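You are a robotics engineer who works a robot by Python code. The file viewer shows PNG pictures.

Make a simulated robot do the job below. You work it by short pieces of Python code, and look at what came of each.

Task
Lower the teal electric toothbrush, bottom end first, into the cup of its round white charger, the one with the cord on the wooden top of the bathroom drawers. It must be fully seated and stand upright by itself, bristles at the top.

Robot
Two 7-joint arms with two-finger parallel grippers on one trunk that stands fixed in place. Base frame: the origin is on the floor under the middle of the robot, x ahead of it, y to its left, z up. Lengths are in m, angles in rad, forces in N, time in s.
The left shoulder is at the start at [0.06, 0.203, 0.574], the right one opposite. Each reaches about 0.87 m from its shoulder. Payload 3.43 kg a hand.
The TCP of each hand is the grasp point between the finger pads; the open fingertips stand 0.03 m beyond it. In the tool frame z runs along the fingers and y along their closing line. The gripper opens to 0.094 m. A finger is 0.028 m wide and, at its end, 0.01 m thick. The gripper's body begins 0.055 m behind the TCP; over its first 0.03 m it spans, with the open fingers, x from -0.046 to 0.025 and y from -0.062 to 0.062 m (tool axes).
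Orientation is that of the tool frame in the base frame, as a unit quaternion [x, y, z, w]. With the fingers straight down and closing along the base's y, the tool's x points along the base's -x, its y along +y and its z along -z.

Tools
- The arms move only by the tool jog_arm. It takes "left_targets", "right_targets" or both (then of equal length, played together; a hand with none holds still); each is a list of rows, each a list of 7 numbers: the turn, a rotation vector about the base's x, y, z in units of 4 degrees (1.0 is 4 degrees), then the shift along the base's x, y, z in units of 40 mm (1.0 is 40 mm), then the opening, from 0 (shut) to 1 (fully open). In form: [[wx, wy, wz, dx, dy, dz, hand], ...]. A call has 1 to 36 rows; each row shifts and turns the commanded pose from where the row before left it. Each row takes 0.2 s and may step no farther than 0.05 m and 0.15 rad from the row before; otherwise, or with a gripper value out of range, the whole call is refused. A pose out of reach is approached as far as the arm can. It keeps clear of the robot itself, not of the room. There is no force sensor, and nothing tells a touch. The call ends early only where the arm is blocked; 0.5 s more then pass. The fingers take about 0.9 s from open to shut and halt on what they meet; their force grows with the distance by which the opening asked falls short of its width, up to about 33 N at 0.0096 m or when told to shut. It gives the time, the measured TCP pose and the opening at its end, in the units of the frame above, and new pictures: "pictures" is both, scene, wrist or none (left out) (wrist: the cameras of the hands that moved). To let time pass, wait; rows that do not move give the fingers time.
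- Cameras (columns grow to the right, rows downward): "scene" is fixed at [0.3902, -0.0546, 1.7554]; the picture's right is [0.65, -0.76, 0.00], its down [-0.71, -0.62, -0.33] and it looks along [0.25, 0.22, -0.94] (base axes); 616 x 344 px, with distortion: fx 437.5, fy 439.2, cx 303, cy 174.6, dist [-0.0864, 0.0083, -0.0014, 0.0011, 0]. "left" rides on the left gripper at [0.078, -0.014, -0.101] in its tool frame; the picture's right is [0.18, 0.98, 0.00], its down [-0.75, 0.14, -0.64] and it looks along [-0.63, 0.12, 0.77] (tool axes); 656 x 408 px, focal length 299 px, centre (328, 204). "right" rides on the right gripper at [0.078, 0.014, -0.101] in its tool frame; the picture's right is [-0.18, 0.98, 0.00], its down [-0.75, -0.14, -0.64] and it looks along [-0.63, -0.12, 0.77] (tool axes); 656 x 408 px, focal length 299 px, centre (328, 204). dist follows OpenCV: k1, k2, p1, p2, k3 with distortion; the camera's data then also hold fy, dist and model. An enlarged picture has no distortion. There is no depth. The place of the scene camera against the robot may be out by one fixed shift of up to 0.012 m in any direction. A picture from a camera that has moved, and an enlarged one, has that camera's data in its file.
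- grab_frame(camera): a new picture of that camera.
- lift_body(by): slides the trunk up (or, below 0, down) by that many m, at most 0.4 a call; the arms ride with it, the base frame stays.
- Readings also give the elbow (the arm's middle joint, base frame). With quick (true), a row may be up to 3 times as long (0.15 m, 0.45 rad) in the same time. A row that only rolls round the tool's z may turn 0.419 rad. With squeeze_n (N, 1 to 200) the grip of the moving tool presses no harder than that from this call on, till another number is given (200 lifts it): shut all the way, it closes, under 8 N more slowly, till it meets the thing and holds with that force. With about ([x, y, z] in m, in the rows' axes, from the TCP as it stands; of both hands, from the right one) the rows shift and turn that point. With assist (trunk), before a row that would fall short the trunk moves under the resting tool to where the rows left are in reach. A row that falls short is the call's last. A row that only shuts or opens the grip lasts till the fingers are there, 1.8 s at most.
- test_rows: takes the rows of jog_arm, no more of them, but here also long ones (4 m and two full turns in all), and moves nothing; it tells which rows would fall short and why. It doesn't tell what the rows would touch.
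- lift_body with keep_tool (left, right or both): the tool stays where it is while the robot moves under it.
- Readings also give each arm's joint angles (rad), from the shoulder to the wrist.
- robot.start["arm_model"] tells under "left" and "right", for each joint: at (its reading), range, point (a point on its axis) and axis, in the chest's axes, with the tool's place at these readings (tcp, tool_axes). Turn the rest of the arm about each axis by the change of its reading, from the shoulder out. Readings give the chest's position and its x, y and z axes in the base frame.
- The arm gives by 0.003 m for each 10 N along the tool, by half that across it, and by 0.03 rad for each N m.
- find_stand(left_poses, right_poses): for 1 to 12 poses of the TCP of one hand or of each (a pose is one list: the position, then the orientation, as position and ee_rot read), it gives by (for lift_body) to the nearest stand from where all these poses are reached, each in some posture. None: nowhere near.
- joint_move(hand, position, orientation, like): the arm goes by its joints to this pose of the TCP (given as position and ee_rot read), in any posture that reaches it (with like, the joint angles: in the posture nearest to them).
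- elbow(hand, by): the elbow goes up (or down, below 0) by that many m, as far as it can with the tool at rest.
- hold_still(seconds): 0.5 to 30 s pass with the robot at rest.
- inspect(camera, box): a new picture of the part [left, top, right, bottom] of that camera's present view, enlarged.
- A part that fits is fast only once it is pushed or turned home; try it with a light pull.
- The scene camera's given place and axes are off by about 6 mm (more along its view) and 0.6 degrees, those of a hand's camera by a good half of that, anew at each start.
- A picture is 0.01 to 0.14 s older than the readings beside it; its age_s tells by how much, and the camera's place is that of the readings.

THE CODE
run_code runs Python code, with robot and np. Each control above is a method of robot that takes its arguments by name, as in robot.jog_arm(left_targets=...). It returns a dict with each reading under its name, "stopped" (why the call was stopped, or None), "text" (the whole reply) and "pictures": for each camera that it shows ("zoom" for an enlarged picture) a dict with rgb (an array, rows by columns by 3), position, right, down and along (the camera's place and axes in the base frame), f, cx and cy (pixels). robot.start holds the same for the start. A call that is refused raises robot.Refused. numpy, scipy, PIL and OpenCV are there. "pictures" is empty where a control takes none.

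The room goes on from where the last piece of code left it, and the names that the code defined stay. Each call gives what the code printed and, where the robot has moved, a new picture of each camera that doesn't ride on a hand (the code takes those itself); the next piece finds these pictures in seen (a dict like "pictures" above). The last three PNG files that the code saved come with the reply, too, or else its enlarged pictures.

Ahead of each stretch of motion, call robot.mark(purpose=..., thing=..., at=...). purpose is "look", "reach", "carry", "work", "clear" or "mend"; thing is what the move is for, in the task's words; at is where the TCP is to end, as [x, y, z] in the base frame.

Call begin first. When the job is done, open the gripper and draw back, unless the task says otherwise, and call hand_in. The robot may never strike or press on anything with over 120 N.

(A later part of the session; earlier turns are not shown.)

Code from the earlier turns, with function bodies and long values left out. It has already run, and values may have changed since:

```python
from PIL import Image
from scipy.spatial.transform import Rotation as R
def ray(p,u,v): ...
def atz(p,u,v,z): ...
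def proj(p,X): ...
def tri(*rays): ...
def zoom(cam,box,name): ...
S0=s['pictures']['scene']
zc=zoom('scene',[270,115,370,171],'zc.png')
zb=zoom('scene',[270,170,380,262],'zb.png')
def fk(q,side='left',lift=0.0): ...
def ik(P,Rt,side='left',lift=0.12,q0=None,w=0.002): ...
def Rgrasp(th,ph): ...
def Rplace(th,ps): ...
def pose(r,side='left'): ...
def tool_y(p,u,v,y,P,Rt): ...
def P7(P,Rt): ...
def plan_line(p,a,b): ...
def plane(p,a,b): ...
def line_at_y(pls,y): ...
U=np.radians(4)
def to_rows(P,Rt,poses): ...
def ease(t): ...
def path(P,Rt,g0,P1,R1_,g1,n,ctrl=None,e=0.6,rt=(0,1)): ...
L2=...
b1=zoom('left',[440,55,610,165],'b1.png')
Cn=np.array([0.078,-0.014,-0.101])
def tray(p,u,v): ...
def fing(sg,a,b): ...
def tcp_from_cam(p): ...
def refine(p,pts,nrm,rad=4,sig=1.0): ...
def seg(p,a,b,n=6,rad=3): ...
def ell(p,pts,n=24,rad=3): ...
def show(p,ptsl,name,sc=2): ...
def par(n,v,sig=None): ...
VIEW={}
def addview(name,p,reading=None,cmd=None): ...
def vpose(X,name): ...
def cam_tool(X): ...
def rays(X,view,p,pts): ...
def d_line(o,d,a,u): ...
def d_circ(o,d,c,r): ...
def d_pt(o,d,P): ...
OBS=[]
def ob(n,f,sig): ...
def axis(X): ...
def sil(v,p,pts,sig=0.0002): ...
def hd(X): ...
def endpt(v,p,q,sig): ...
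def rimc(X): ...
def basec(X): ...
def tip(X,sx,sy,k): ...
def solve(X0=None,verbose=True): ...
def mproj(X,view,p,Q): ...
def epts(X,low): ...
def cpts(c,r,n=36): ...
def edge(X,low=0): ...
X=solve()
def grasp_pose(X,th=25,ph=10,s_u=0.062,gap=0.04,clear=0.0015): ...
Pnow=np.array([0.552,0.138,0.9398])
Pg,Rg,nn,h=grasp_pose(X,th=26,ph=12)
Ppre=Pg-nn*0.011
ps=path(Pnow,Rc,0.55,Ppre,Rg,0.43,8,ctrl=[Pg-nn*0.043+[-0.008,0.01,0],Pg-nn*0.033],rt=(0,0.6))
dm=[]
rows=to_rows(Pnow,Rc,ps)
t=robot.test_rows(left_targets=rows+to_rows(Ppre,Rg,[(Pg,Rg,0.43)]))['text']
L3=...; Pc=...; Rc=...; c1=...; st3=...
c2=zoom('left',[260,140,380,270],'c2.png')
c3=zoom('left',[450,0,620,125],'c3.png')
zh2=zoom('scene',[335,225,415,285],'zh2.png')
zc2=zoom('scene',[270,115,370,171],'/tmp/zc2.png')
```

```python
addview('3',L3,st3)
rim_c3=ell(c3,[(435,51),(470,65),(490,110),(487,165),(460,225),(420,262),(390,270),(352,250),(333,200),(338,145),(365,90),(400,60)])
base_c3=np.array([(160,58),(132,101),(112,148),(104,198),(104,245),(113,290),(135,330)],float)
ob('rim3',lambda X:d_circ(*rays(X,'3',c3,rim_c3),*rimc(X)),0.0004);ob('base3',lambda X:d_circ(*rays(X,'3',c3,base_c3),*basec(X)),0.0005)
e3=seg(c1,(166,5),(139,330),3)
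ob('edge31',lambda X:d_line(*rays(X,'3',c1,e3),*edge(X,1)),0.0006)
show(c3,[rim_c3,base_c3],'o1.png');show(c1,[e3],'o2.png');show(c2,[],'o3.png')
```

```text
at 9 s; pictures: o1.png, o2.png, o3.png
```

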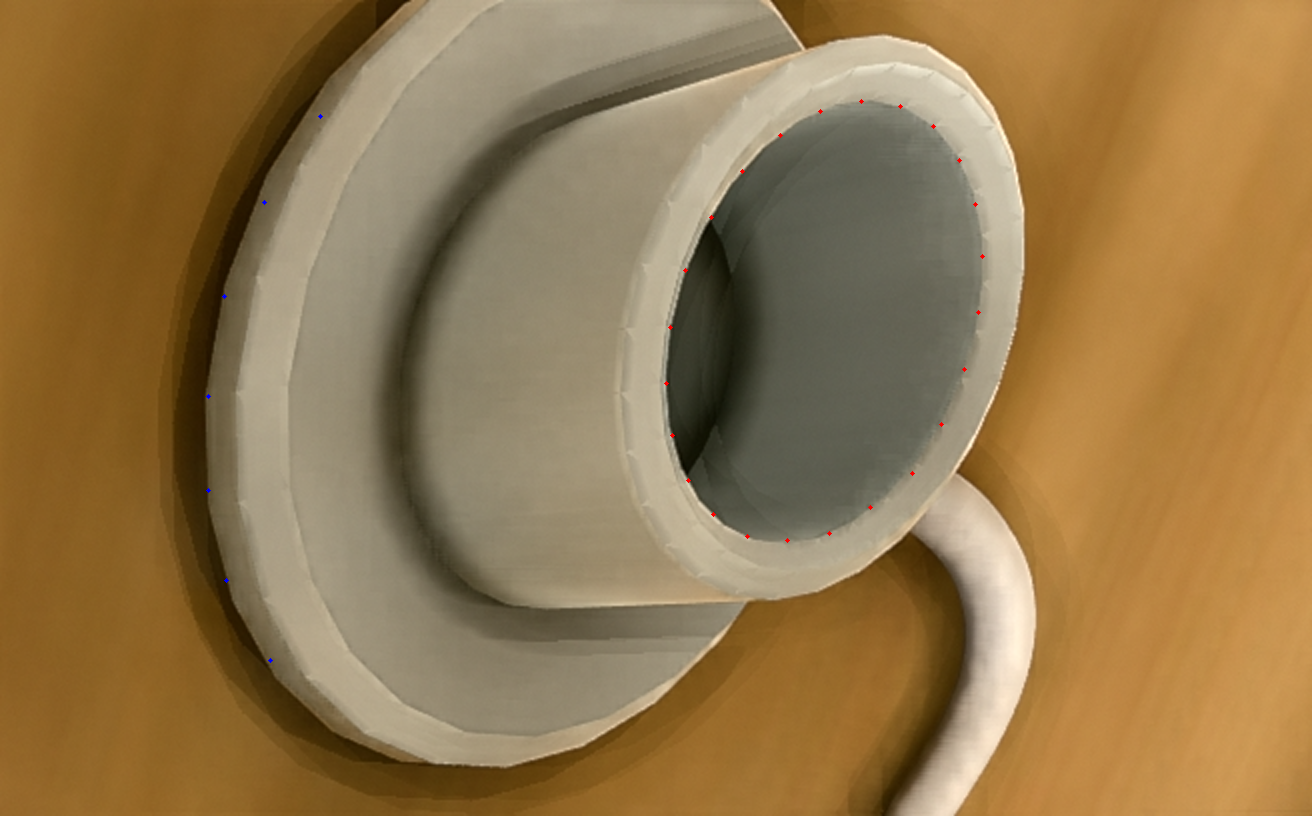

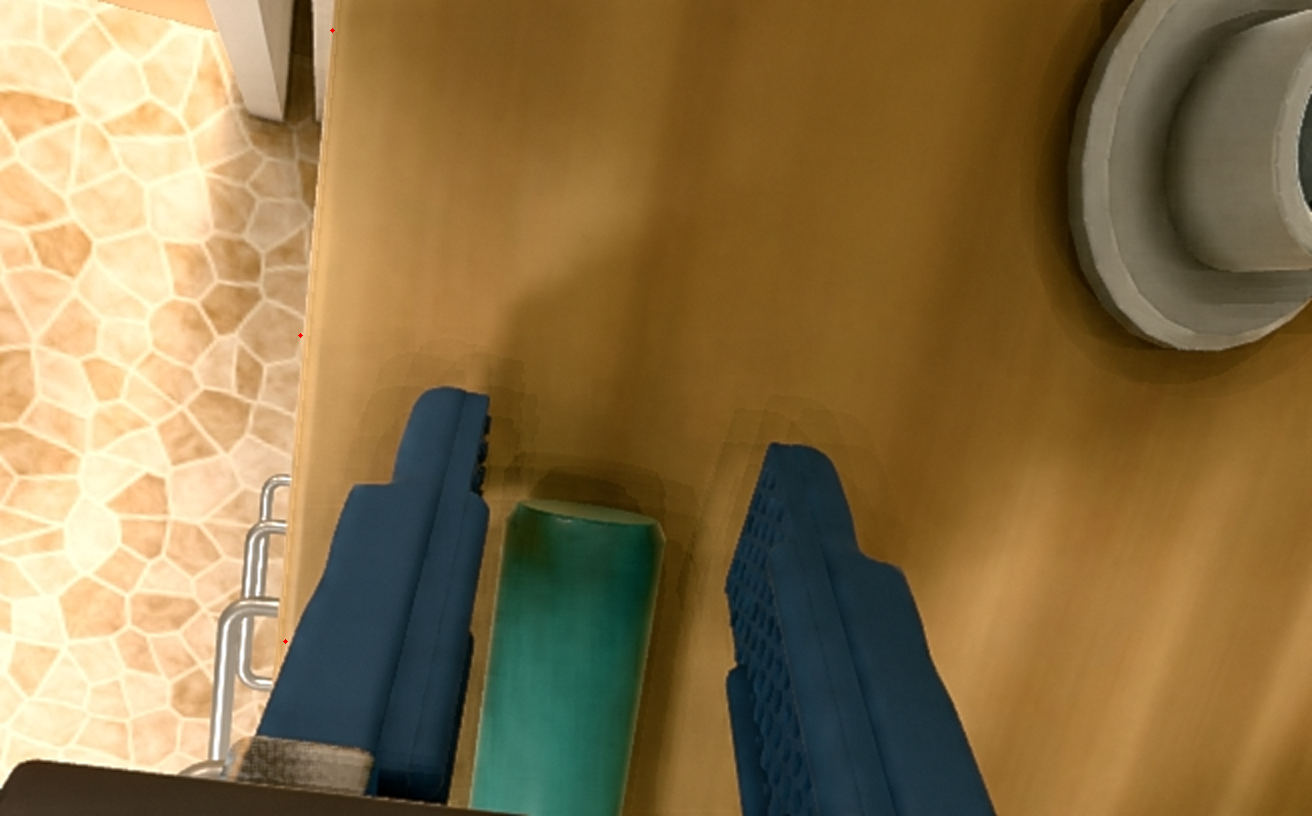

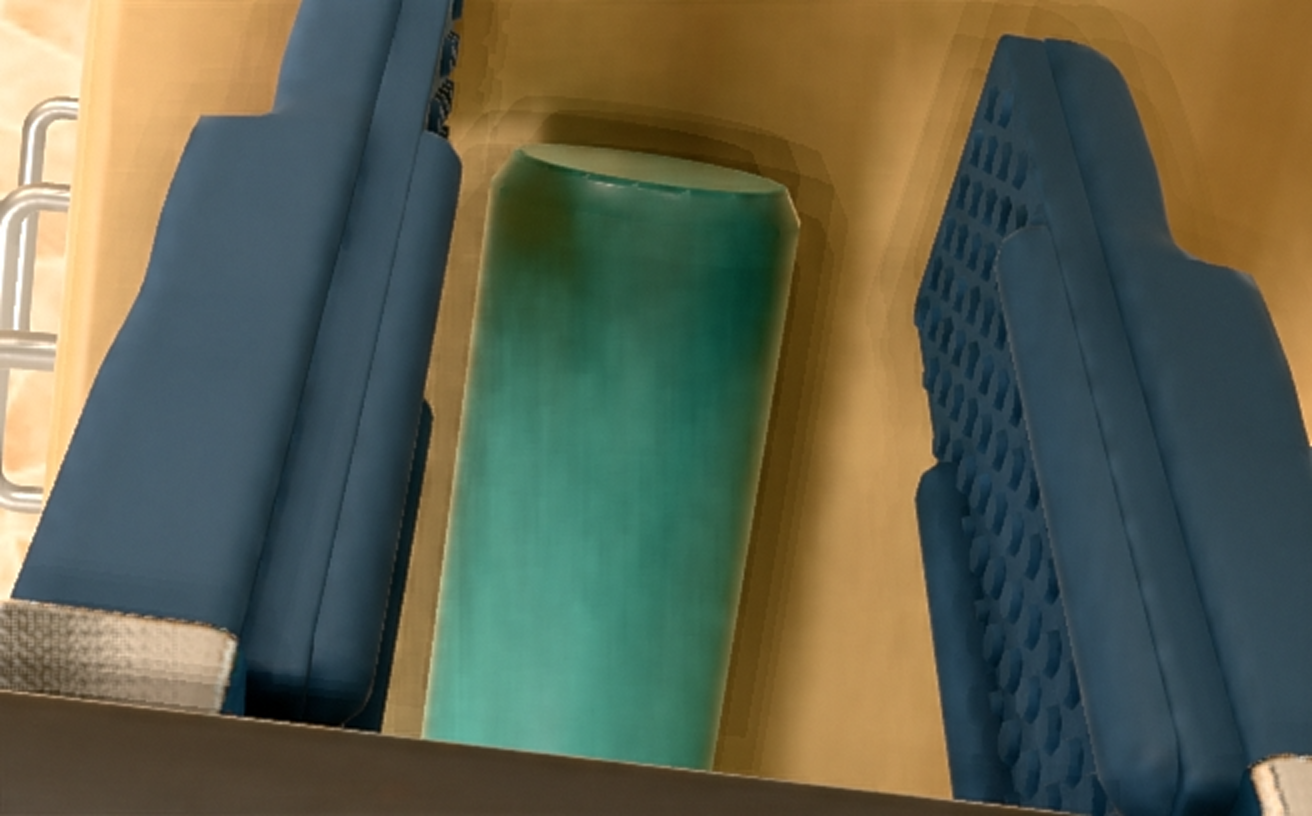

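```python
OBS[:]=[o for o in OBS if o[0]!='edge31']
e3=seg(c1,(169,5),(141,310),3,rad=1.5)
ob('edge31',lambda X:d_line(*rays(X,'3',c1,e3),*edge(X,1)),0.001)
par('br2',[0.6,0.863,0,-0.02,0.0138,0.115]);par('hd2',[0.6,-0.11,0.869])
def axis2(X): b=X['br2'];u=np.array([b[2],1,b[3]]);return np.array([b[0],0.12,b[1]]),u/np.linalg.norm(u)
l3=seg(c2,(245,100),(212,365),6);r3=seg(c2,(399,118),(356,382),6)
for pts in(l3,r3): ob('sil3',lambda X,pts=pts:np.abs(d_line(*rays(X,'3',c2,pts),*axis2(X)))-X['br'][4],0.0002)
ob('same',lambda X:[X['br2'][4]-X['br'][4],X['br2'][1]+X['br2'][3]*(X['br2'][5]-0.12)-(X['br'][1]+X['br'][3]*(X['br'][5]-0.12)),0.1*(X['br2'][3]-X['br'][3]),X['hd2'][2]-X['hd'][2],(X['br2'][5]-X['hd2'][1])-(X['br'][5]-X['hd'][1])],0.0004)
ob('hd2S',lambda X:d_pt(*rays(X,'S',zh2,[(369,253)]),X['hd2']),0.0007)
ob('hd2x',lambda X:[X['hd2'][0]-(X['br2'][0]+X['br2'][2]*(X['hd2'][1]-0.12))],0.002)
def f_end(X):
    o,d=rays(X,'3',c2,[(327,84.5)]);a,u=axis2(X);return d_pt(o,d,a+u*(X['br2'][5]-0.12)/u[1])
ob('end3',f_end,0.0003)
X=solve(X)
print('TCP3',vpose(X,'3')[0],Pc)
o,d=rays(X,'S',zb,[(509,190)]);print('bottle base',o+d[0]*(0.85-o[2])/d[0,2])
o,d=rays(X,'S',zb,[(581,80)]);print('cap',[(z,(o+d[0]*(z-o[2])/d[0,2]).round(3)) for z in(0.96,0.98,1.0,1.02)])
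o,d=rays(X,'S',zb,[(473,155),(490,198),(520,211),(545,207)]);print('rim of base',[(o+dd*(0.852-o[2])/dd[2]).round(3) for dd in d])
```

```text
cost 29.856397658364745 262
mL [ 0.0026 -0.0003 -0.0004  0.0013 -0.0051 -0.0002] +- [1.  0.5 1.5 3.1 2.8 2.6]
mS [ 0.0025 -0.0048  0.0124  0.0103  0.0027 -0.0024] +- [4.4 4.8 5.  4.8 4.8 3.7]
mR [ 0.  0.  0. -0.  0. -0.] +- [3. 3. 3. 4. 4. 4.]
v0 [ 0.0002  0.      0.0004 -0.0003 -0.0004  0.0001] +- [0.7 0.7 0.6 1.9 2.  2. ]
v1 [-0.      0.0001 -0.0003  0.0009  0.0008 -0.0007] +- [0.6 0.6 0.6 1.8 1.9 1.7]
v2 [ 0.     -0.0003 -0.0003 -0.0003  0.001  -0.0003] +- [0.5 0.5 0.6 1.9 1.8 1.7]
tab [ 0.5473  0.8487 -0.005   0.0177] +- [0.8 1.8 3.6 0.5]
br [ 0.6004  0.8646 -0.0065 -0.0382  0.0137  0.1715] +- [0.9 1.9 4.9 8.  0.1 0.7]
ch [0.7135 0.2012 0.0305 0.0165 0.0358] +- [1.4 0.8 0.5 0.1 0.3]
hd [ 0.6009 -0.0535  0.8696] +- [1.6 1.5 2.6]
tip [0.0134 0.03   0.0006] +- [0.2 0.8 0.4]
gap [0.0941 0.052 ] +- [0.2 0.2]
bev [0.0005] +- [0.3]
v3 [-0.0003  0.0002  0.0001 -0.0003  0.0008  0.0009] +- [0.5 0.5 0.5 1.9 1.9 1.8]
br2 [ 0.5947  0.8623 -0.0163 -0.0382  0.0137  0.1169] +- [0.8 1.9 5.1 8.9 0.4 0.7]
hd2 [ 0.5992 -0.1081  0.8696] +- [1.5 1.7 2.6]
[('sil2', 0.09), ('sil2', 0.09), ('sil1', 0.16), ('silS', 0.33), ('silS', 0.38), ('rest', 0.33), ('tilt', 30.23), ('hd1', 0.27), ('hdS', 0.26), ('hdx', 0.56), ('end2', 0.21), ('end2', 0.18), ('end1', 0.45), ('endS', 0.35), ('endS', 0.25), ('rim2', 0.06), ('rimS', 0.11), ('base2', 0.16), ('baseS', 0.31), ('tip', 0.14), ('tip', 0.04), ('tip', 0.18), ('tip', 0.12), ('tip', 0.11), ('tip', 0.11), ('edge00', 0.1), ('edge10', 0.13), ('edge10', 0.56), ('edge20', 0.54), ('edge20', 0.51), ('edge01', 0.52), ('edge11', 0.12), ('edge11', 0.1), ('edge21', 0.16), ('edge21', 0.14), ('edgeS1', 0.25), ('rim3', 0.1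), ('base3', 0.43), ('edge31', 0.25), ('sil3', 0.19), ('sil3', 0.12), ('same', 0.09), ('hd2S', 0.07), ('hd2x', 0.74), ('end3', 0.06)]
TCP3 [0.59010664 0.10954046 0.89986669] [0.59295269 0.10970204 0.89908019]
bottle base [ 0.6757487  -0.03401342  0.85      ]
cap [(0.96, array([ 0.713, -0.03 ,  0.96 ])), (0.98, array([ 0.705, -0.03 ,  0.98 ])), (1.0, array([ 0.697, -0.031,  1.   ])), (1.02, array([ 0.689, -0.032,  1.02 ]))]
rim of base [array([ 0.678, -0.006,  0.852]), array([ 0.664, -0.029,  0.852]), array([ 0.67 , -0.046,  0.852]), array([ 0.681, -0.056,  0.852])]
at 9 s; pictures: none, as the robot has not moved
```

```python
X2=dict(X);X2['br']=X['br2']
Pg,Rg2,nn,h=grasp_pose(X2,th=26,ph=12.5,s_u=0.062,gap=0.041,clear=0.0017);print(Pg,nn,h)
Pa,Ra=vpose(X,'3')
ps=path(Pa,Rc,0.43,Pg,Rg2,0.43,6,ctrl=[Pg-nn*0.009+[0,0.012,0]])
a,u=axis2(X)
for p,r_,g in ps:
    o=[]
    for sy in(1,-1):
        c=p+r_@np.array([-0.0135,sy*g*0.0942/2,0.03]);o.append(round(float(np.linalg.norm(np.cross(c-a,u))-0.0138),4))
    print(p.round(4),o)
rows=to_rows(Pa,Rc,ps)
t=robot.test_rows(left_targets=rows)['text'];print(t)
if 'every row' in t:
    robot.mark(purpose='reach',thing='teal electric toothbrush',at=[float(v) for v in Pg])
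    cur=robot.jog_arm(left_targets=rows);print(cur['text'])
    Pc,Rc=Pc+(Pg-Pa),Rg2; st4=cur
    L4=robot.grab_frame(camera='left')['pictures']['left'];Image.fromarray(L4['rgb']).save('l.png')
    p,r_=pose(cur);print(p-Pg,R.from_matrix(r_@Rc.T).as_rotvec(),tcp_from_cam(L4)[0]-Pg)
    d1=zoom('left',[240,50,410,270],'d1.png')
```

```text
[0.59052144 0.05478507 0.88865466] [ 0.21631647 -0.03372772 -0.97574055] 0.008506261743337401
[0.5898 0.1005 0.8992] [0.0091, 0.0044]
[0.5895 0.0875 0.8979] [0.0081, 0.0049]
[0.5894 0.0746 0.8958] [0.0073, 0.0056]
[0.5897 0.0644 0.8932] [0.0071, 0.0064]
[0.5901 0.0579 0.8905] [0.0075, 0.0074]
[0.5905 0.0548 0.8887] [0.0082, 0.0082]
every row is in reach
clock: 10.3
left_position: [0.5914, 0.0539, 0.8894]
left_ee_rot: [0.664, 0.712, 0.216, -0.072]
left_finger_gap: 0.041
left_joint angles: [-0.67, 1.005, -0.372, 0.29, -0.51, 1.983, -1.281]
left_elbow: [0.3111, 0.0851, 0.9008]
right_position: [0.4244, -0.2033, 0.978]
right_ee_rot: [0.001, 1.0, 0.001, 0.0]
right_finger_gap: 0.0942
right_joint angles: [-0.956, 0.269, -0.754, 1.035, -0.175, 1.977, 0.15]
right_elbow: [0.1478, -0.2377, 1.0241]
left joints allow a turn about the tool's z of: [1.745, -4.363]
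trunk travel left (down, up): [-0.249, 0.001]
chest position: [0.0019, -0.0016, 0.6931]
chest axes: [[1.0, 0.0, -0.0025], [0.0, 1.0, 0.0007], [0.0025, -0.0007, 1.0]]
[ 0.00087856 -0.00088507  0.00074534] [-0.00473117  0.00351062 -0.00062285] [ 0.00251183 -0.00021546  0.00093478]
at 10 s; pictures: scene, l.png, d1.png
```

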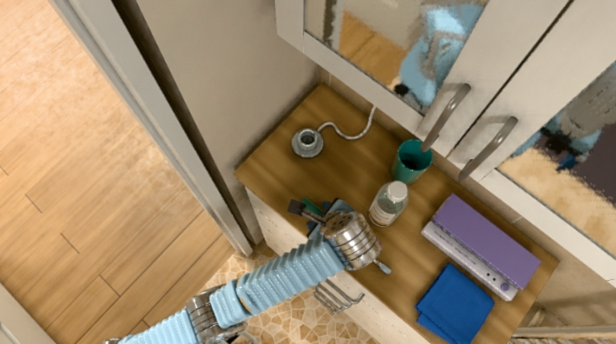

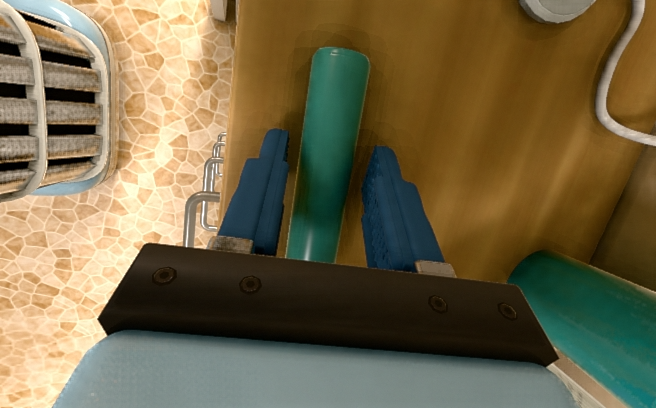

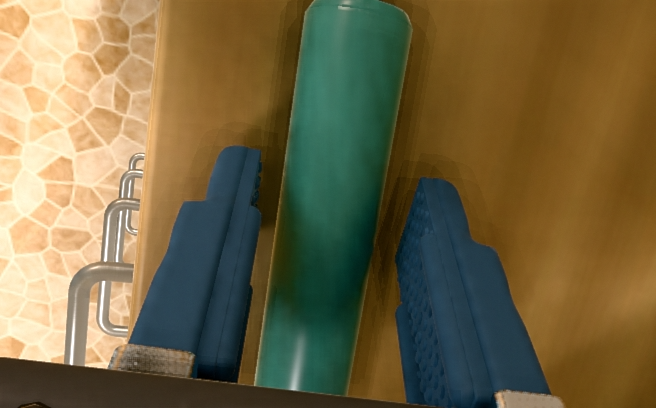

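```python
addview('4',L4,st4)
d2=zoom('left',[270,35,400,125],'/tmp/d2.png')
l4=seg(d1,(304,25),(255,380),8);r4=seg(d1,(411,35),(346,392),8)
for pts in(l4,r4): ob('sil4',lambda X,pts=pts:np.abs(d_line(*rays(X,'4',d1,pts),*axis2(X)))-X['br'][4],0.0003)
e4=seg(d1,(160,5),(132,310),3,rad=1.5)
ob('edge41',lambda X:d_line(*rays(X,'4',d1,e4),*edge(X,1)),0.001)
X=solve(X,verbose=False)
P4,R4=vpose(X,'4');a,u=axis2(X);print(P4,X['tab'],X['br2'],X['br'])
for sx in(-1,1):
    c=P4+R4@np.array([sx*0.0135,0,0.03]);v=c-a;v-=u*(v@u);print('overhang',v@nn,'side',v@R4[:,1],'s',X['br2'][5]-c[1])
print('low corner over top',(P4+R4@np.array([-0.0135,-0.0285,0.03]))[2]-X['tab'][1])
for pts in(l4,r4): print((np.abs(d_line(*rays(X,'4',d1,pts),*axis2(X)))*1000).round(2))
show(d1,[l4,r4,e4],'o1.png')
```

```text
[0.59198676 0.05422959 0.88975904] [ 0.54725862  0.84864527 -0.00466948  0.01770208] [ 0.59488263  0.86227639 -0.019229   -0.03256906  0.01370495  0.11692588] [ 0.60044827  0.86441225 -0.00832427 -0.03395317  0.01370495  0.17151722]
overhang 0.007260246786696027 side 0.0013048600409434512 s 0.06297401684749296
overhang -0.004292116861835894 side 0.0013305322218424 s 0.03826694678906756
low corner over top 0.002927084517433287
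[13.81 13.79 13.76 13.73 13.77 12.91 13.64 13.61]
[13.81 13.85 13.96 13.34 13.64 13.41 13.51 13.63]
at 10 s; pictures: d2.png, o1.png
```

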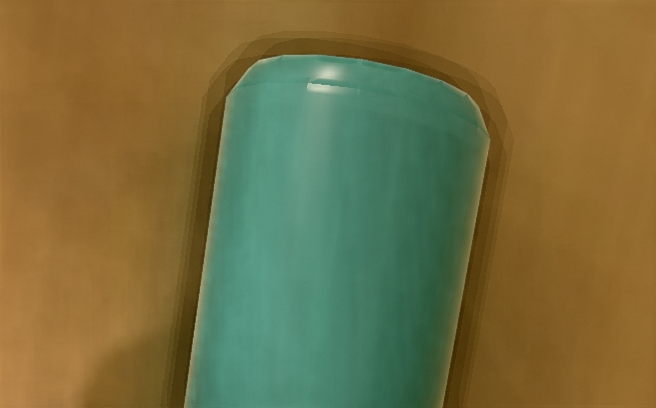

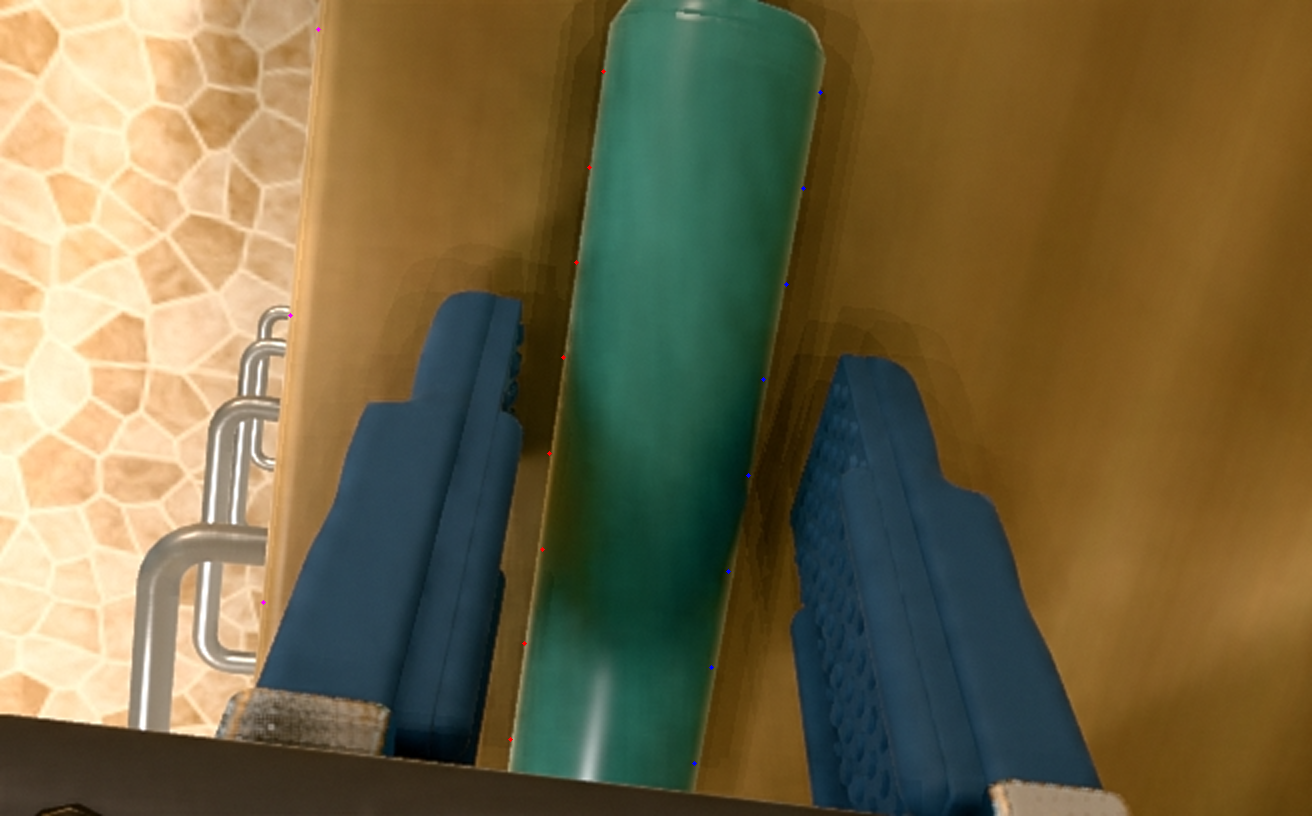

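```python
dl=[np.array([-0.0007,0,-0.0014]),np.array([-0.0002,0,-0.0007])]
rows=[[0,0,0,*map(float,dl[0]/0.04),0.36],[0,0,0,*map(float,dl[1]/0.04),0.28],[0,0,0,0,0,0,0.0]]
cur=robot.jog_arm(left_targets=rows);print(cur['text'])
Pc=Pc+dl[0]+dl[1];st5=cur
L5=robot.grab_frame(camera='left')['pictures']['left'];Image.fromarray(L5['rgb']).save('l.png')
d3=zoom('left',[240,35,410,270],'d3.png')
print(tcp_from_cam(L5)[0],Pc)
```

```text
clock: 11.5
left_position: [0.5917, 0.0536, 0.8856]
left_ee_rot: [0.664, 0.712, 0.217, -0.074]
left_finger_gap: 0.0261
left_joint angles: [-0.684, 0.979, -0.374, 0.354, -0.511, 1.955, -1.262]
left_elbow: [0.3054, 0.0877, 0.909]
right_position: [0.4245, -0.2033, 0.9779]
right_ee_rot: [0.001, 1.0, 0.001, 0.0]
right_finger_gap: 0.0942
right_joint angles: [-0.955, 0.269, -0.754, 1.035, -0.175, 1.977, 0.15]
right_elbow: [0.1478, -0.2377, 1.0241]
left joints allow a turn about the tool's z of: [1.745, -4.363]
trunk travel left (down, up): [-0.249, 0.001]
chest position: [0.0019, -0.0016, 0.6931]
chest axes: [[1.0, 0.0, -0.0024], [0.0, 1.0, 0.0008], [0.0024, -0.0008, 1.0]]
[0.59060821 0.05485313 0.88684855] [0.5924675  0.05494665 0.88576816]
at 12 s; pictures: scene, l.png, d3.png
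```

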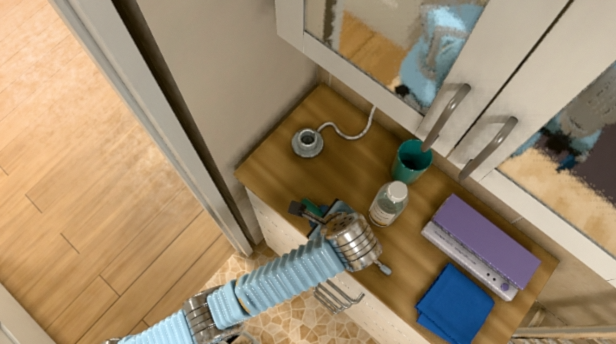

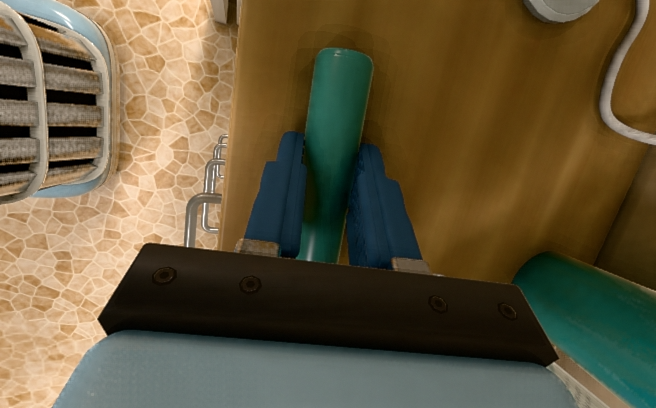

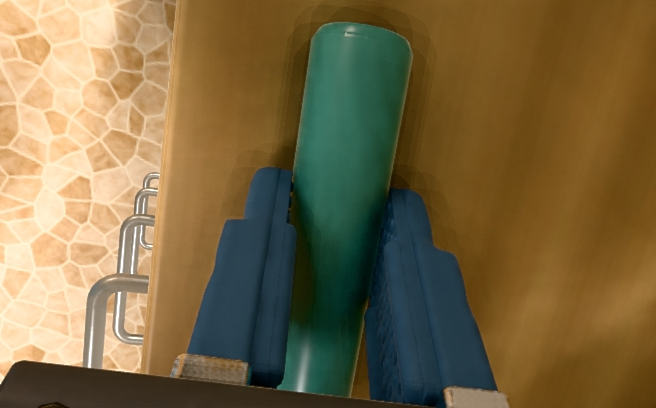

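```python
addview('5',L5,st5);P5,R5=VIEW['5']
a,u=axis2(X);end=a+u*(X['br2'][5]-0.12)/u[1]
Et=R5.T@(end-P5);bt=R5.T@(-u);print(Et,bt,np.degrees(np.arctan2(-bt[2],-bt[0])))
Et[1]=0;bt[1]=0;bt/=np.linalg.norm(bt);LB=0.236
th=np.degrees(np.arctan2(-bt[2],-bt[0]))
PSI=8
Rp=Rplace(th,PSI);print(Rp@bt)
cup,ri=rimc(X);print(cup)
Pov=cup+[0,0,0.011]-Rp@Et;print(Pov)
ps=path(P5,Rc,0,Pov,Rp,0,22,ctrl=[[0.575,0.058,0.94],[0.57,0.15,0.99],[0.66,0.195,0.995]],e=0.7,rt=(0.03,0.85))
def report(ps):
    for p,r_,g in ps:
        e=p+r_@Et;hd_=e+r_@bt*LB;cam=p+r_@Cn;w=p-r_[:,2]*0.205
        pts=e+np.linspace(0,LB,30)[:,None]*(r_@bt)
        bot=min(np.hypot(np.maximum(np.hypot(pts[:,0]-0.695,pts[:,1]+0.031)-0.032,0),np.maximum(pts[:,2]-1.01,0)))
        print(p.round(3),'end',e.round(3),'head',hd_.round(3),'cam',cam.round(3),'wrist',w.round(2),'bottle',round(bot,3))
report(ps)
rows=to_rows(P5,Rc,ps)
print(np.abs(np.linalg.norm(np.array(rows)[:,:3],axis=1)*U).max())
print(robot.test_rows(left_targets=rows)['text'])
VIEW['t']=(Pov,Rp);X['vt']=np.zeros(6);print(mproj(X,'t',L5,cpts(cup,0.02,8)).round(0))
```

```text
[0.04741752 0.00019738 0.04760459] [-0.90126728  0.00174196 -0.43326003] 25.674670304418548
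[0. 0. 1.]
[0.71357501 0.20125814 0.87908675]
[0.69143225 0.19814618 0.95344788]
[0.59  0.055 0.89 ] end [0.594 0.117 0.866] head [ 0.598 -0.118  0.874] cam [0.549 0.084 1.008] wrist [ 0.55 -0.03  1.07] bottle 0.067
[0.588 0.056 0.896] end [0.591 0.118 0.87 ] head [ 0.6   -0.117  0.883] cam [0.545 0.087 1.012] wrist [ 0.55 -0.02  1.08] bottle 0.066
[0.587 0.058 0.902] end [0.588 0.119 0.874] head [ 0.607 -0.115  0.899] cam [0.536 0.093 1.015] wrist [ 0.54 -0.02  1.09] bottle 0.063
[0.585 0.062 0.911] end [0.585 0.122 0.879] head [ 0.614 -0.109  0.918] cam [0.526 0.1   1.018] wrist [ 0.53 -0.    1.1 ] bottle 0.058
[0.584 0.068 0.919] end [0.582 0.125 0.884] head [ 0.623 -0.1    0.941] cam [0.516 0.109 1.021] wrist [0.52 0.01 1.11] bottle 0.052
[0.583 0.076 0.929] end [0.58  0.13  0.889] head [ 0.632 -0.087  0.965] cam [0.506 0.119 1.022] wrist [0.51 0.03 1.12] bottle 0.043
[0.584 0.086 0.938] end [0.58  0.136 0.894] head [ 0.641 -0.07   0.991] cam [0.497 0.129 1.022] wrist [0.5  0.05 1.12] bottle 0.031
[0.586 0.097 0.948] end [0.581 0.143 0.899] head [ 0.65  -0.049  1.018] cam [0.489 0.14  1.021] wrist [0.5  0.07 1.13] bottle 0.017
[0.59  0.109 0.956] end [0.586 0.151 0.904] head [ 0.659 -0.024  1.044] cam [0.484 0.15  1.017] wrist [0.49 0.09 1.13] bottle 0.027
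[0.595 0.122 0.964] end [0.593 0.159 0.908] head [0.667 0.003 1.069] cam [0.482 0.158 1.012] wrist [0.48 0.11 1.13] bottle 0.051
[0.603 0.135 0.97 ] end [0.602 0.167 0.911] head [0.675 0.033 1.091] cam [0.483 0.165 1.006] wrist [0.47 0.12 1.13] bottle 0.079
[0.612 0.148 0.975] end [0.614 0.174 0.913] head [0.681 0.063 1.11 ] cam [0.487 0.17  0.997] wrist [0.47 0.14 1.12] bottle 0.106
[0.622 0.159 0.977] end [0.627 0.18  0.914] head [0.686 0.093 1.125] cam [0.495 0.172 0.988] wrist [0.47 0.15 1.11] bottle 0.131
[0.633 0.169 0.979] end [0.642 0.185 0.914] head [0.689 0.121 1.136] cam [0.505 0.172 0.978] wrist [0.47 0.16 1.1 ] bottle 0.152
[0.644 0.178 0.978] end [0.657 0.189 0.913] head [0.691 0.147 1.143] cam [0.516 0.17  0.968] wrist [0.47 0.16 1.09] bottle 0.168
[0.655 0.185 0.976] end [0.672 0.192 0.912] head [0.691 0.17  1.146] cam [0.529 0.166 0.958] wrist [0.48 0.17 1.08] bottle 0.181
[0.665 0.19  0.973] end [0.686 0.193 0.909] head [0.689 0.19  1.145] cam [0.542 0.161 0.948] wrist [0.48 0.17 1.06] bottle 0.191
[0.673 0.193 0.969] end [0.695 0.196 0.906] head [0.695 0.196 1.142] cam [0.551 0.162 0.942] wrist [0.49 0.17 1.06] bottle 0.195
[0.68  0.196 0.965] end [0.702 0.199 0.901] head [0.702 0.199 1.137] cam [0.558 0.164 0.938] wrist [0.5  0.17 1.05] bottle 0.198
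[0.685 0.197 0.96 ] end [0.707 0.2   0.897] head [0.707 0.2   1.133] cam [0.564 0.166 0.934] wrist [0.5  0.17 1.05] bottle 0.2
[0.689 0.198 0.956] end [0.711 0.201 0.893] head [0.711 0.201 1.129] cam [0.567 0.167 0.93 ] wrist [0.51 0.17 1.05] bottle 0.201
[0.691 0.198 0.953] end [0.714 0.201 0.89 ] head [0.714 0.201 1.126] cam [0.57  0.167 0.927] wrist [0.51 0.17 1.04] bottle 0.201
0.150864689220204
every row is in reach
[[339.  38.]
 [369.  42.]
 [391.  38.]
 [392.  26.]
 [365.  12.]
 [327.   8.]
 [307.  16.]
 [314.  28.]]
at 12 s; pictures: scene
```

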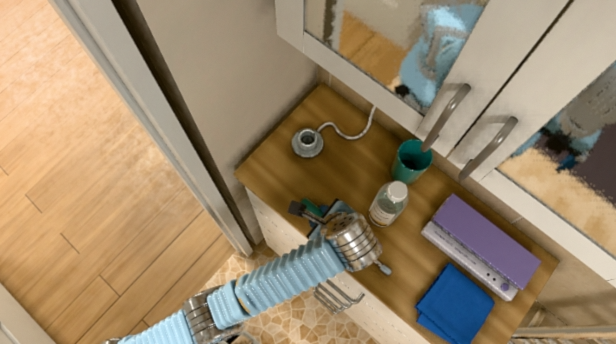

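```python
def sray(X,u,v):
    o,d=ray(S0,u,v);Rc_=np.c_[S0['right'],S0['down'],S0['along']];m=X['mS']
    return o+m[:3],Rc_@R.from_rotvec(m[3:]).as_matrix()@Rc_.T@d
for Lp,dirp,refl in [(L2,(246,184),(385,40)),(L3,(273,187),(381,73))]:
    o,d=sray(X,*dirp);c=Lp['position']-0.012*Lp['along'];c=o+d*((c-o)@d)
    o,d=sray(X,*refl);v=o+d*(c[2]-o[2])/d[2];print(c.round(3),v.round(3),'mirror x',(v[0]+c[0])/2)
xm=(v[0]+c[0])/2
for q in [(277,35),(303,52),(440,155)]:
    o,d=sray(X,*q);print('cab edge',(o+d*(xm-o[0])/d[0]).round(3))
def carry(n=24,H=(0.93,0.955,0.925)):
    b0=R5@bt; e0=P5+R5@Et; e1=cup+[0,0,0.011]
    ax=np.cross(b0,[0,0,1]);A=np.arccos(b0[2]);ax/=np.linalg.norm(ax)
    Ra=R.from_rotvec(ax*A).as_matrix();B=R.from_matrix(Ra.T@Rp@R5.T).as_rotvec()
    out=[]
    for i in range(1,n+1):
        t=i/n;t=0.7*ease(t)+0.3*t
        pts=[e0,np.array([0.575,0.12,0.905]),np.array([0.575,0.185,0.905]),np.array([0.67,0.2,0.908]),e1]
        while len(pts)>1: pts=[a+(b-a)*t for a,b in zip(pts,pts[1:])]
        ta=np.clip((t-0.03)/0.8,0,1);tb=np.clip(t/0.88,0,1)
        Rt=R.from_rotvec(ax*A*ta).as_matrix()@R.from_rotvec(B*tb).as_matrix()@R5
        out.append((pts[0]-Rt@Et,Rt,0))
    return out
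ps=carry();report(ps);rows=to_rows(P5,Rc,ps)
print(np.abs(np.linalg.norm(np.array(rows)[:,:3],axis=1)*U).max())
print(robot.test_rows(left_targets=rows)['text'])
```

```text
[0.511 0.168 1.071] [0.899 0.167 1.071] mirror x 0.7053560566729478
[0.546 0.141 1.029] [0.861 0.139 1.029] mirror x 0.7037006228952227
cab edge [0.704 0.263 1.195]
cab edge [0.704 0.208 1.199]
cab edge [ 0.704 -0.052  1.195]
[0.589 0.055 0.889] end [0.594 0.117 0.865] head [ 0.598 -0.119  0.873] cam [0.546 0.084 1.006] wrist [ 0.55 -0.03  1.07] bottle 0.067
[0.587 0.056 0.893] end [0.592 0.118 0.869] head [ 0.596 -0.118  0.88 ] cam [0.539 0.087 1.008] wrist [ 0.54 -0.03  1.08] bottle 0.069
[0.584 0.058 0.9  ] end [0.59  0.119 0.873] head [ 0.594 -0.115  0.897] cam [0.53  0.096 1.011] wrist [ 0.53 -0.01  1.08] bottle 0.07
[0.581 0.063 0.908] end [0.588 0.122 0.877] head [ 0.592 -0.111  0.917] cam [0.52  0.106 1.013] wrist [0.51 0.   1.09] bottle 0.072
[0.578 0.068 0.917] end [0.587 0.125 0.882] head [ 0.591 -0.104  0.939] cam [0.51  0.119 1.013] wrist [0.5  0.02 1.1 ] bottle 0.074
[0.576 0.075 0.925] end [0.586 0.129 0.886] head [ 0.59  -0.094  0.962] cam [0.5   0.132 1.012] wrist [0.48 0.04 1.11] bottle 0.074
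[0.574 0.084 0.933] end [0.586 0.135 0.89 ] head [ 0.59  -0.081  0.986] cam [0.491 0.145 1.009] wrist [0.47 0.06 1.11] bottle 0.074
[0.574 0.094 0.94 ] end [0.587 0.141 0.894] head [ 0.591 -0.064  1.01 ] cam [0.483 0.159 1.003] wrist [0.46 0.09 1.11] bottle 0.073
[0.575 0.105 0.946] end [0.59  0.148 0.897] head [ 0.593 -0.045  1.033] cam [0.477 0.171 0.996] wrist [0.45 0.11 1.11] bottle 0.071
[0.578 0.117 0.952] end [0.595 0.155 0.899] head [ 0.598 -0.022  1.055] cam [0.473 0.181 0.987] wrist [0.44 0.13 1.1 ] bottle 0.075
[0.583 0.128 0.956] end [0.601 0.162 0.901] head [0.604 0.003 1.075] cam [0.472 0.189 0.977] wrist [0.43 0.14 1.09] bottle 0.086
[0.59 0.14 0.96] end [0.609 0.169 0.902] head [0.611 0.029 1.092] cam [0.473 0.194 0.968] wrist [0.43 0.16 1.09] bottle 0.1
[0.598 0.152 0.962] end [0.618 0.176 0.903] head [0.62  0.057 1.107] cam [0.478 0.196 0.959] wrist [0.43 0.17 1.08] bottle 0.117
[0.608 0.162 0.964] end [0.629 0.182 0.903] head [0.63  0.086 1.119] cam [0.485 0.196 0.951] wrist [0.43 0.18 1.07] bottle 0.134
[0.619 0.172 0.965] end [0.64  0.187 0.903] head [0.641 0.114 1.127] cam [0.494 0.193 0.944] wrist [0.44 0.18 1.06] bottle 0.151
[0.63  0.18  0.965] end [0.652 0.191 0.902] head [0.653 0.141 1.133] cam [0.504 0.189 0.94 ] wrist [0.45 0.19 1.06] bottle 0.167
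[0.641 0.188 0.964] end [0.663 0.194 0.901] head [0.664 0.167 1.135] cam [0.516 0.183 0.937] wrist [0.46 0.19 1.05] bottle 0.181
[0.652 0.194 0.963] end [0.674 0.197 0.9  ] head [0.674 0.19  1.135] cam [0.528 0.177 0.936] wrist [0.47 0.19 1.05] bottle 0.194
[0.662 0.196 0.961] end [0.684 0.199 0.898] head [0.684 0.199 1.134] cam [0.539 0.169 0.935] wrist [0.48 0.18 1.05] bottle 0.198
[0.671 0.197 0.96 ] end [0.693 0.2   0.896] head [0.693 0.2   1.132] cam [0.549 0.165 0.933] wrist [0.49 0.17 1.05] bottle 0.199
[0.678 0.197 0.958] end [0.701 0.2   0.894] head [0.701 0.2   1.13 ] cam [0.557 0.166 0.931] wrist [0.5  0.17 1.05] bottle 0.2
[0.684 0.198 0.956] end [0.706 0.201 0.893] head [0.706 0.201 1.129] cam [0.563 0.167 0.93 ] wrist [0.5  0.17 1.04] bottle 0.2
[0.689 0.198 0.955] end [0.711 0.201 0.891] head [0.711 0.201 1.127] cam [0.567 0.167 0.928] wrist [0.51 0.17 1.04] bottle 0.201
[0.691 0.198 0.953] end [0.714 0.201 0.89 ] head [0.714 0.201 1.126] cam [0.57  0.167 0.927] wrist [0.51 0.17 1.04] bottle 0.201
0.14348200064591984
every row is in reach
at 12 s; pictures: scene
```

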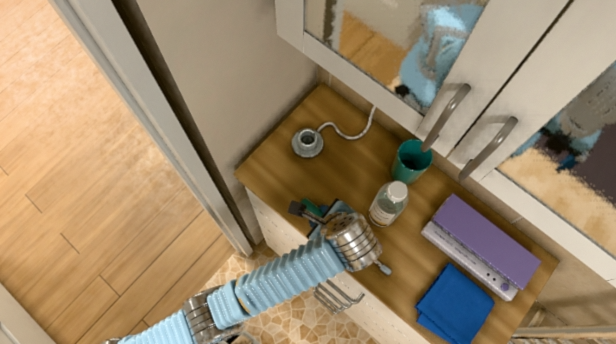

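```python
robot.mark(purpose='carry',thing='teal electric toothbrush',at=[float(v) for v in cup+[0,0,-0.023]-Rp@Et])
cur=robot.jog_arm(left_targets=rows);print(cur['text'],cur['stopped'])
Pc,Rc=Pc+(Pov-P5),Rp@R5.T@R5;st6=cur
L6=robot.grab_frame(camera='left')['pictures']['left'];Image.fromarray(L6['rgb']).save('l.png')
p,r_=pose(cur);print(p-Pov,R.from_matrix(r_@Rp.T).as_rotvec(),tcp_from_cam(L6)[0]-Pov)
h1=zoom('left',[285,0,415,80],'h1.png')
h2=zoom('scene',[255,85,365,175],'h2.png')
h3=zoom('left',[240,0,410,270],'/tmp/h3.png');import os;os.remove('/tmp/h3.png')
```

```text
clock: 16.7
left_position: [0.6912, 0.1983, 0.9526]
left_ee_rot: [-0.059, 0.843, 0.036, 0.533]
left_finger_gap: 0.0261
left_joint angles: [-0.817, 0.417, -0.731, 1.316, -0.593, 0.494, 0.585]
left_elbow: [0.1887, 0.2094, 1.014]
right_position: [0.4245, -0.2027, 0.978]
right_ee_rot: [0.001, 1.0, 0.001, 0.0]
right_finger_gap: 0.0942
right_joint angles: [-0.955, 0.269, -0.752, 1.035, -0.173, 1.977, 0.15]
right_elbow: [0.1478, -0.2377, 1.0241]
left joints allow a turn about the tool's z of: [3.84, -3.491]
trunk travel left (down, up): [-0.249, 0.001]
chest position: [0.0019, -0.0012, 0.6931]
chest axes: [[1.0, 0.0, -0.0024], [0.0, 1.0, 0.0001], [0.0024, -0.0001, 1.0]] None
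[-0.00023225  0.00015382 -0.00084788] [-0.00151659 -0.00503157 -0.00126286] [ 0.00027166  0.00075556 -0.00013156]
at 17 s; pictures: scene, l.png, h1.png, h2.png
```

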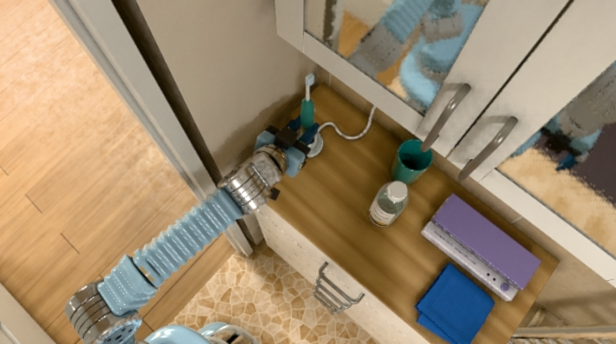

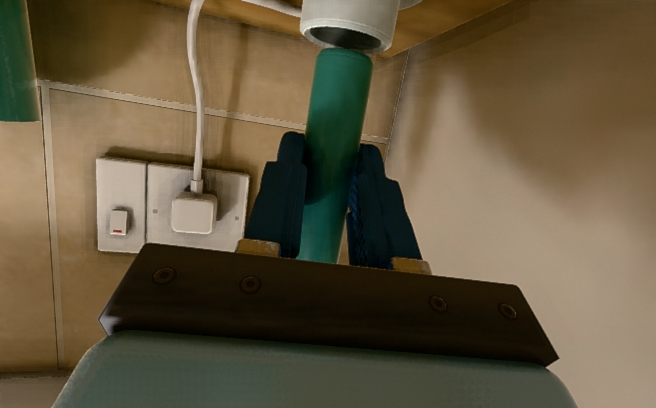

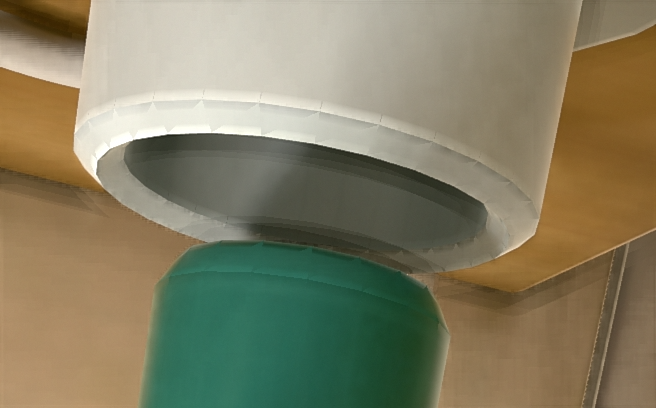

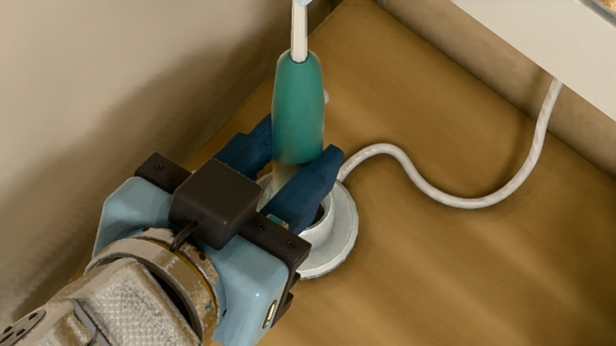

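```python
addview('6',L6,st6,cmd=Pov)
h3=zoom('left',[260,40,400,170],'/tmp/h3.png');h4=zoom('scene',[270,60,350,130],'/tmp/h4.png')
rim_h1=ell(h1,[(125,155),(140,139),(200,133),(280,139),(360,155),(430,177),(480,203),(486,220),(465,242),(420,250),(330,240),(240,220),(170,192),(135,170)],rad=4)
oc6=[seg(h1,(89,15),(75,140),4),seg(h1,(581,8),(541,205),4)]
oc2=[seg(b1,(285,112),(375,104),4),seg(b1,(250,318),(335,328),4)]
oc3=[seg(c3,(300,59),(400,28),4),seg(c3,(275,304),(365,301),4)]
bs6=[seg(h1,(154,297),(140,400),4),seg(h1,(449,340),(439,402),4)]
show(h1,[rim_h1,*oc6,*bs6],'o1.png');show(h3,[],'o2.png');show(h4,[],'o3.png')
```

```text
at 17 s; pictures: o1.png, o2.png, o3.png
```

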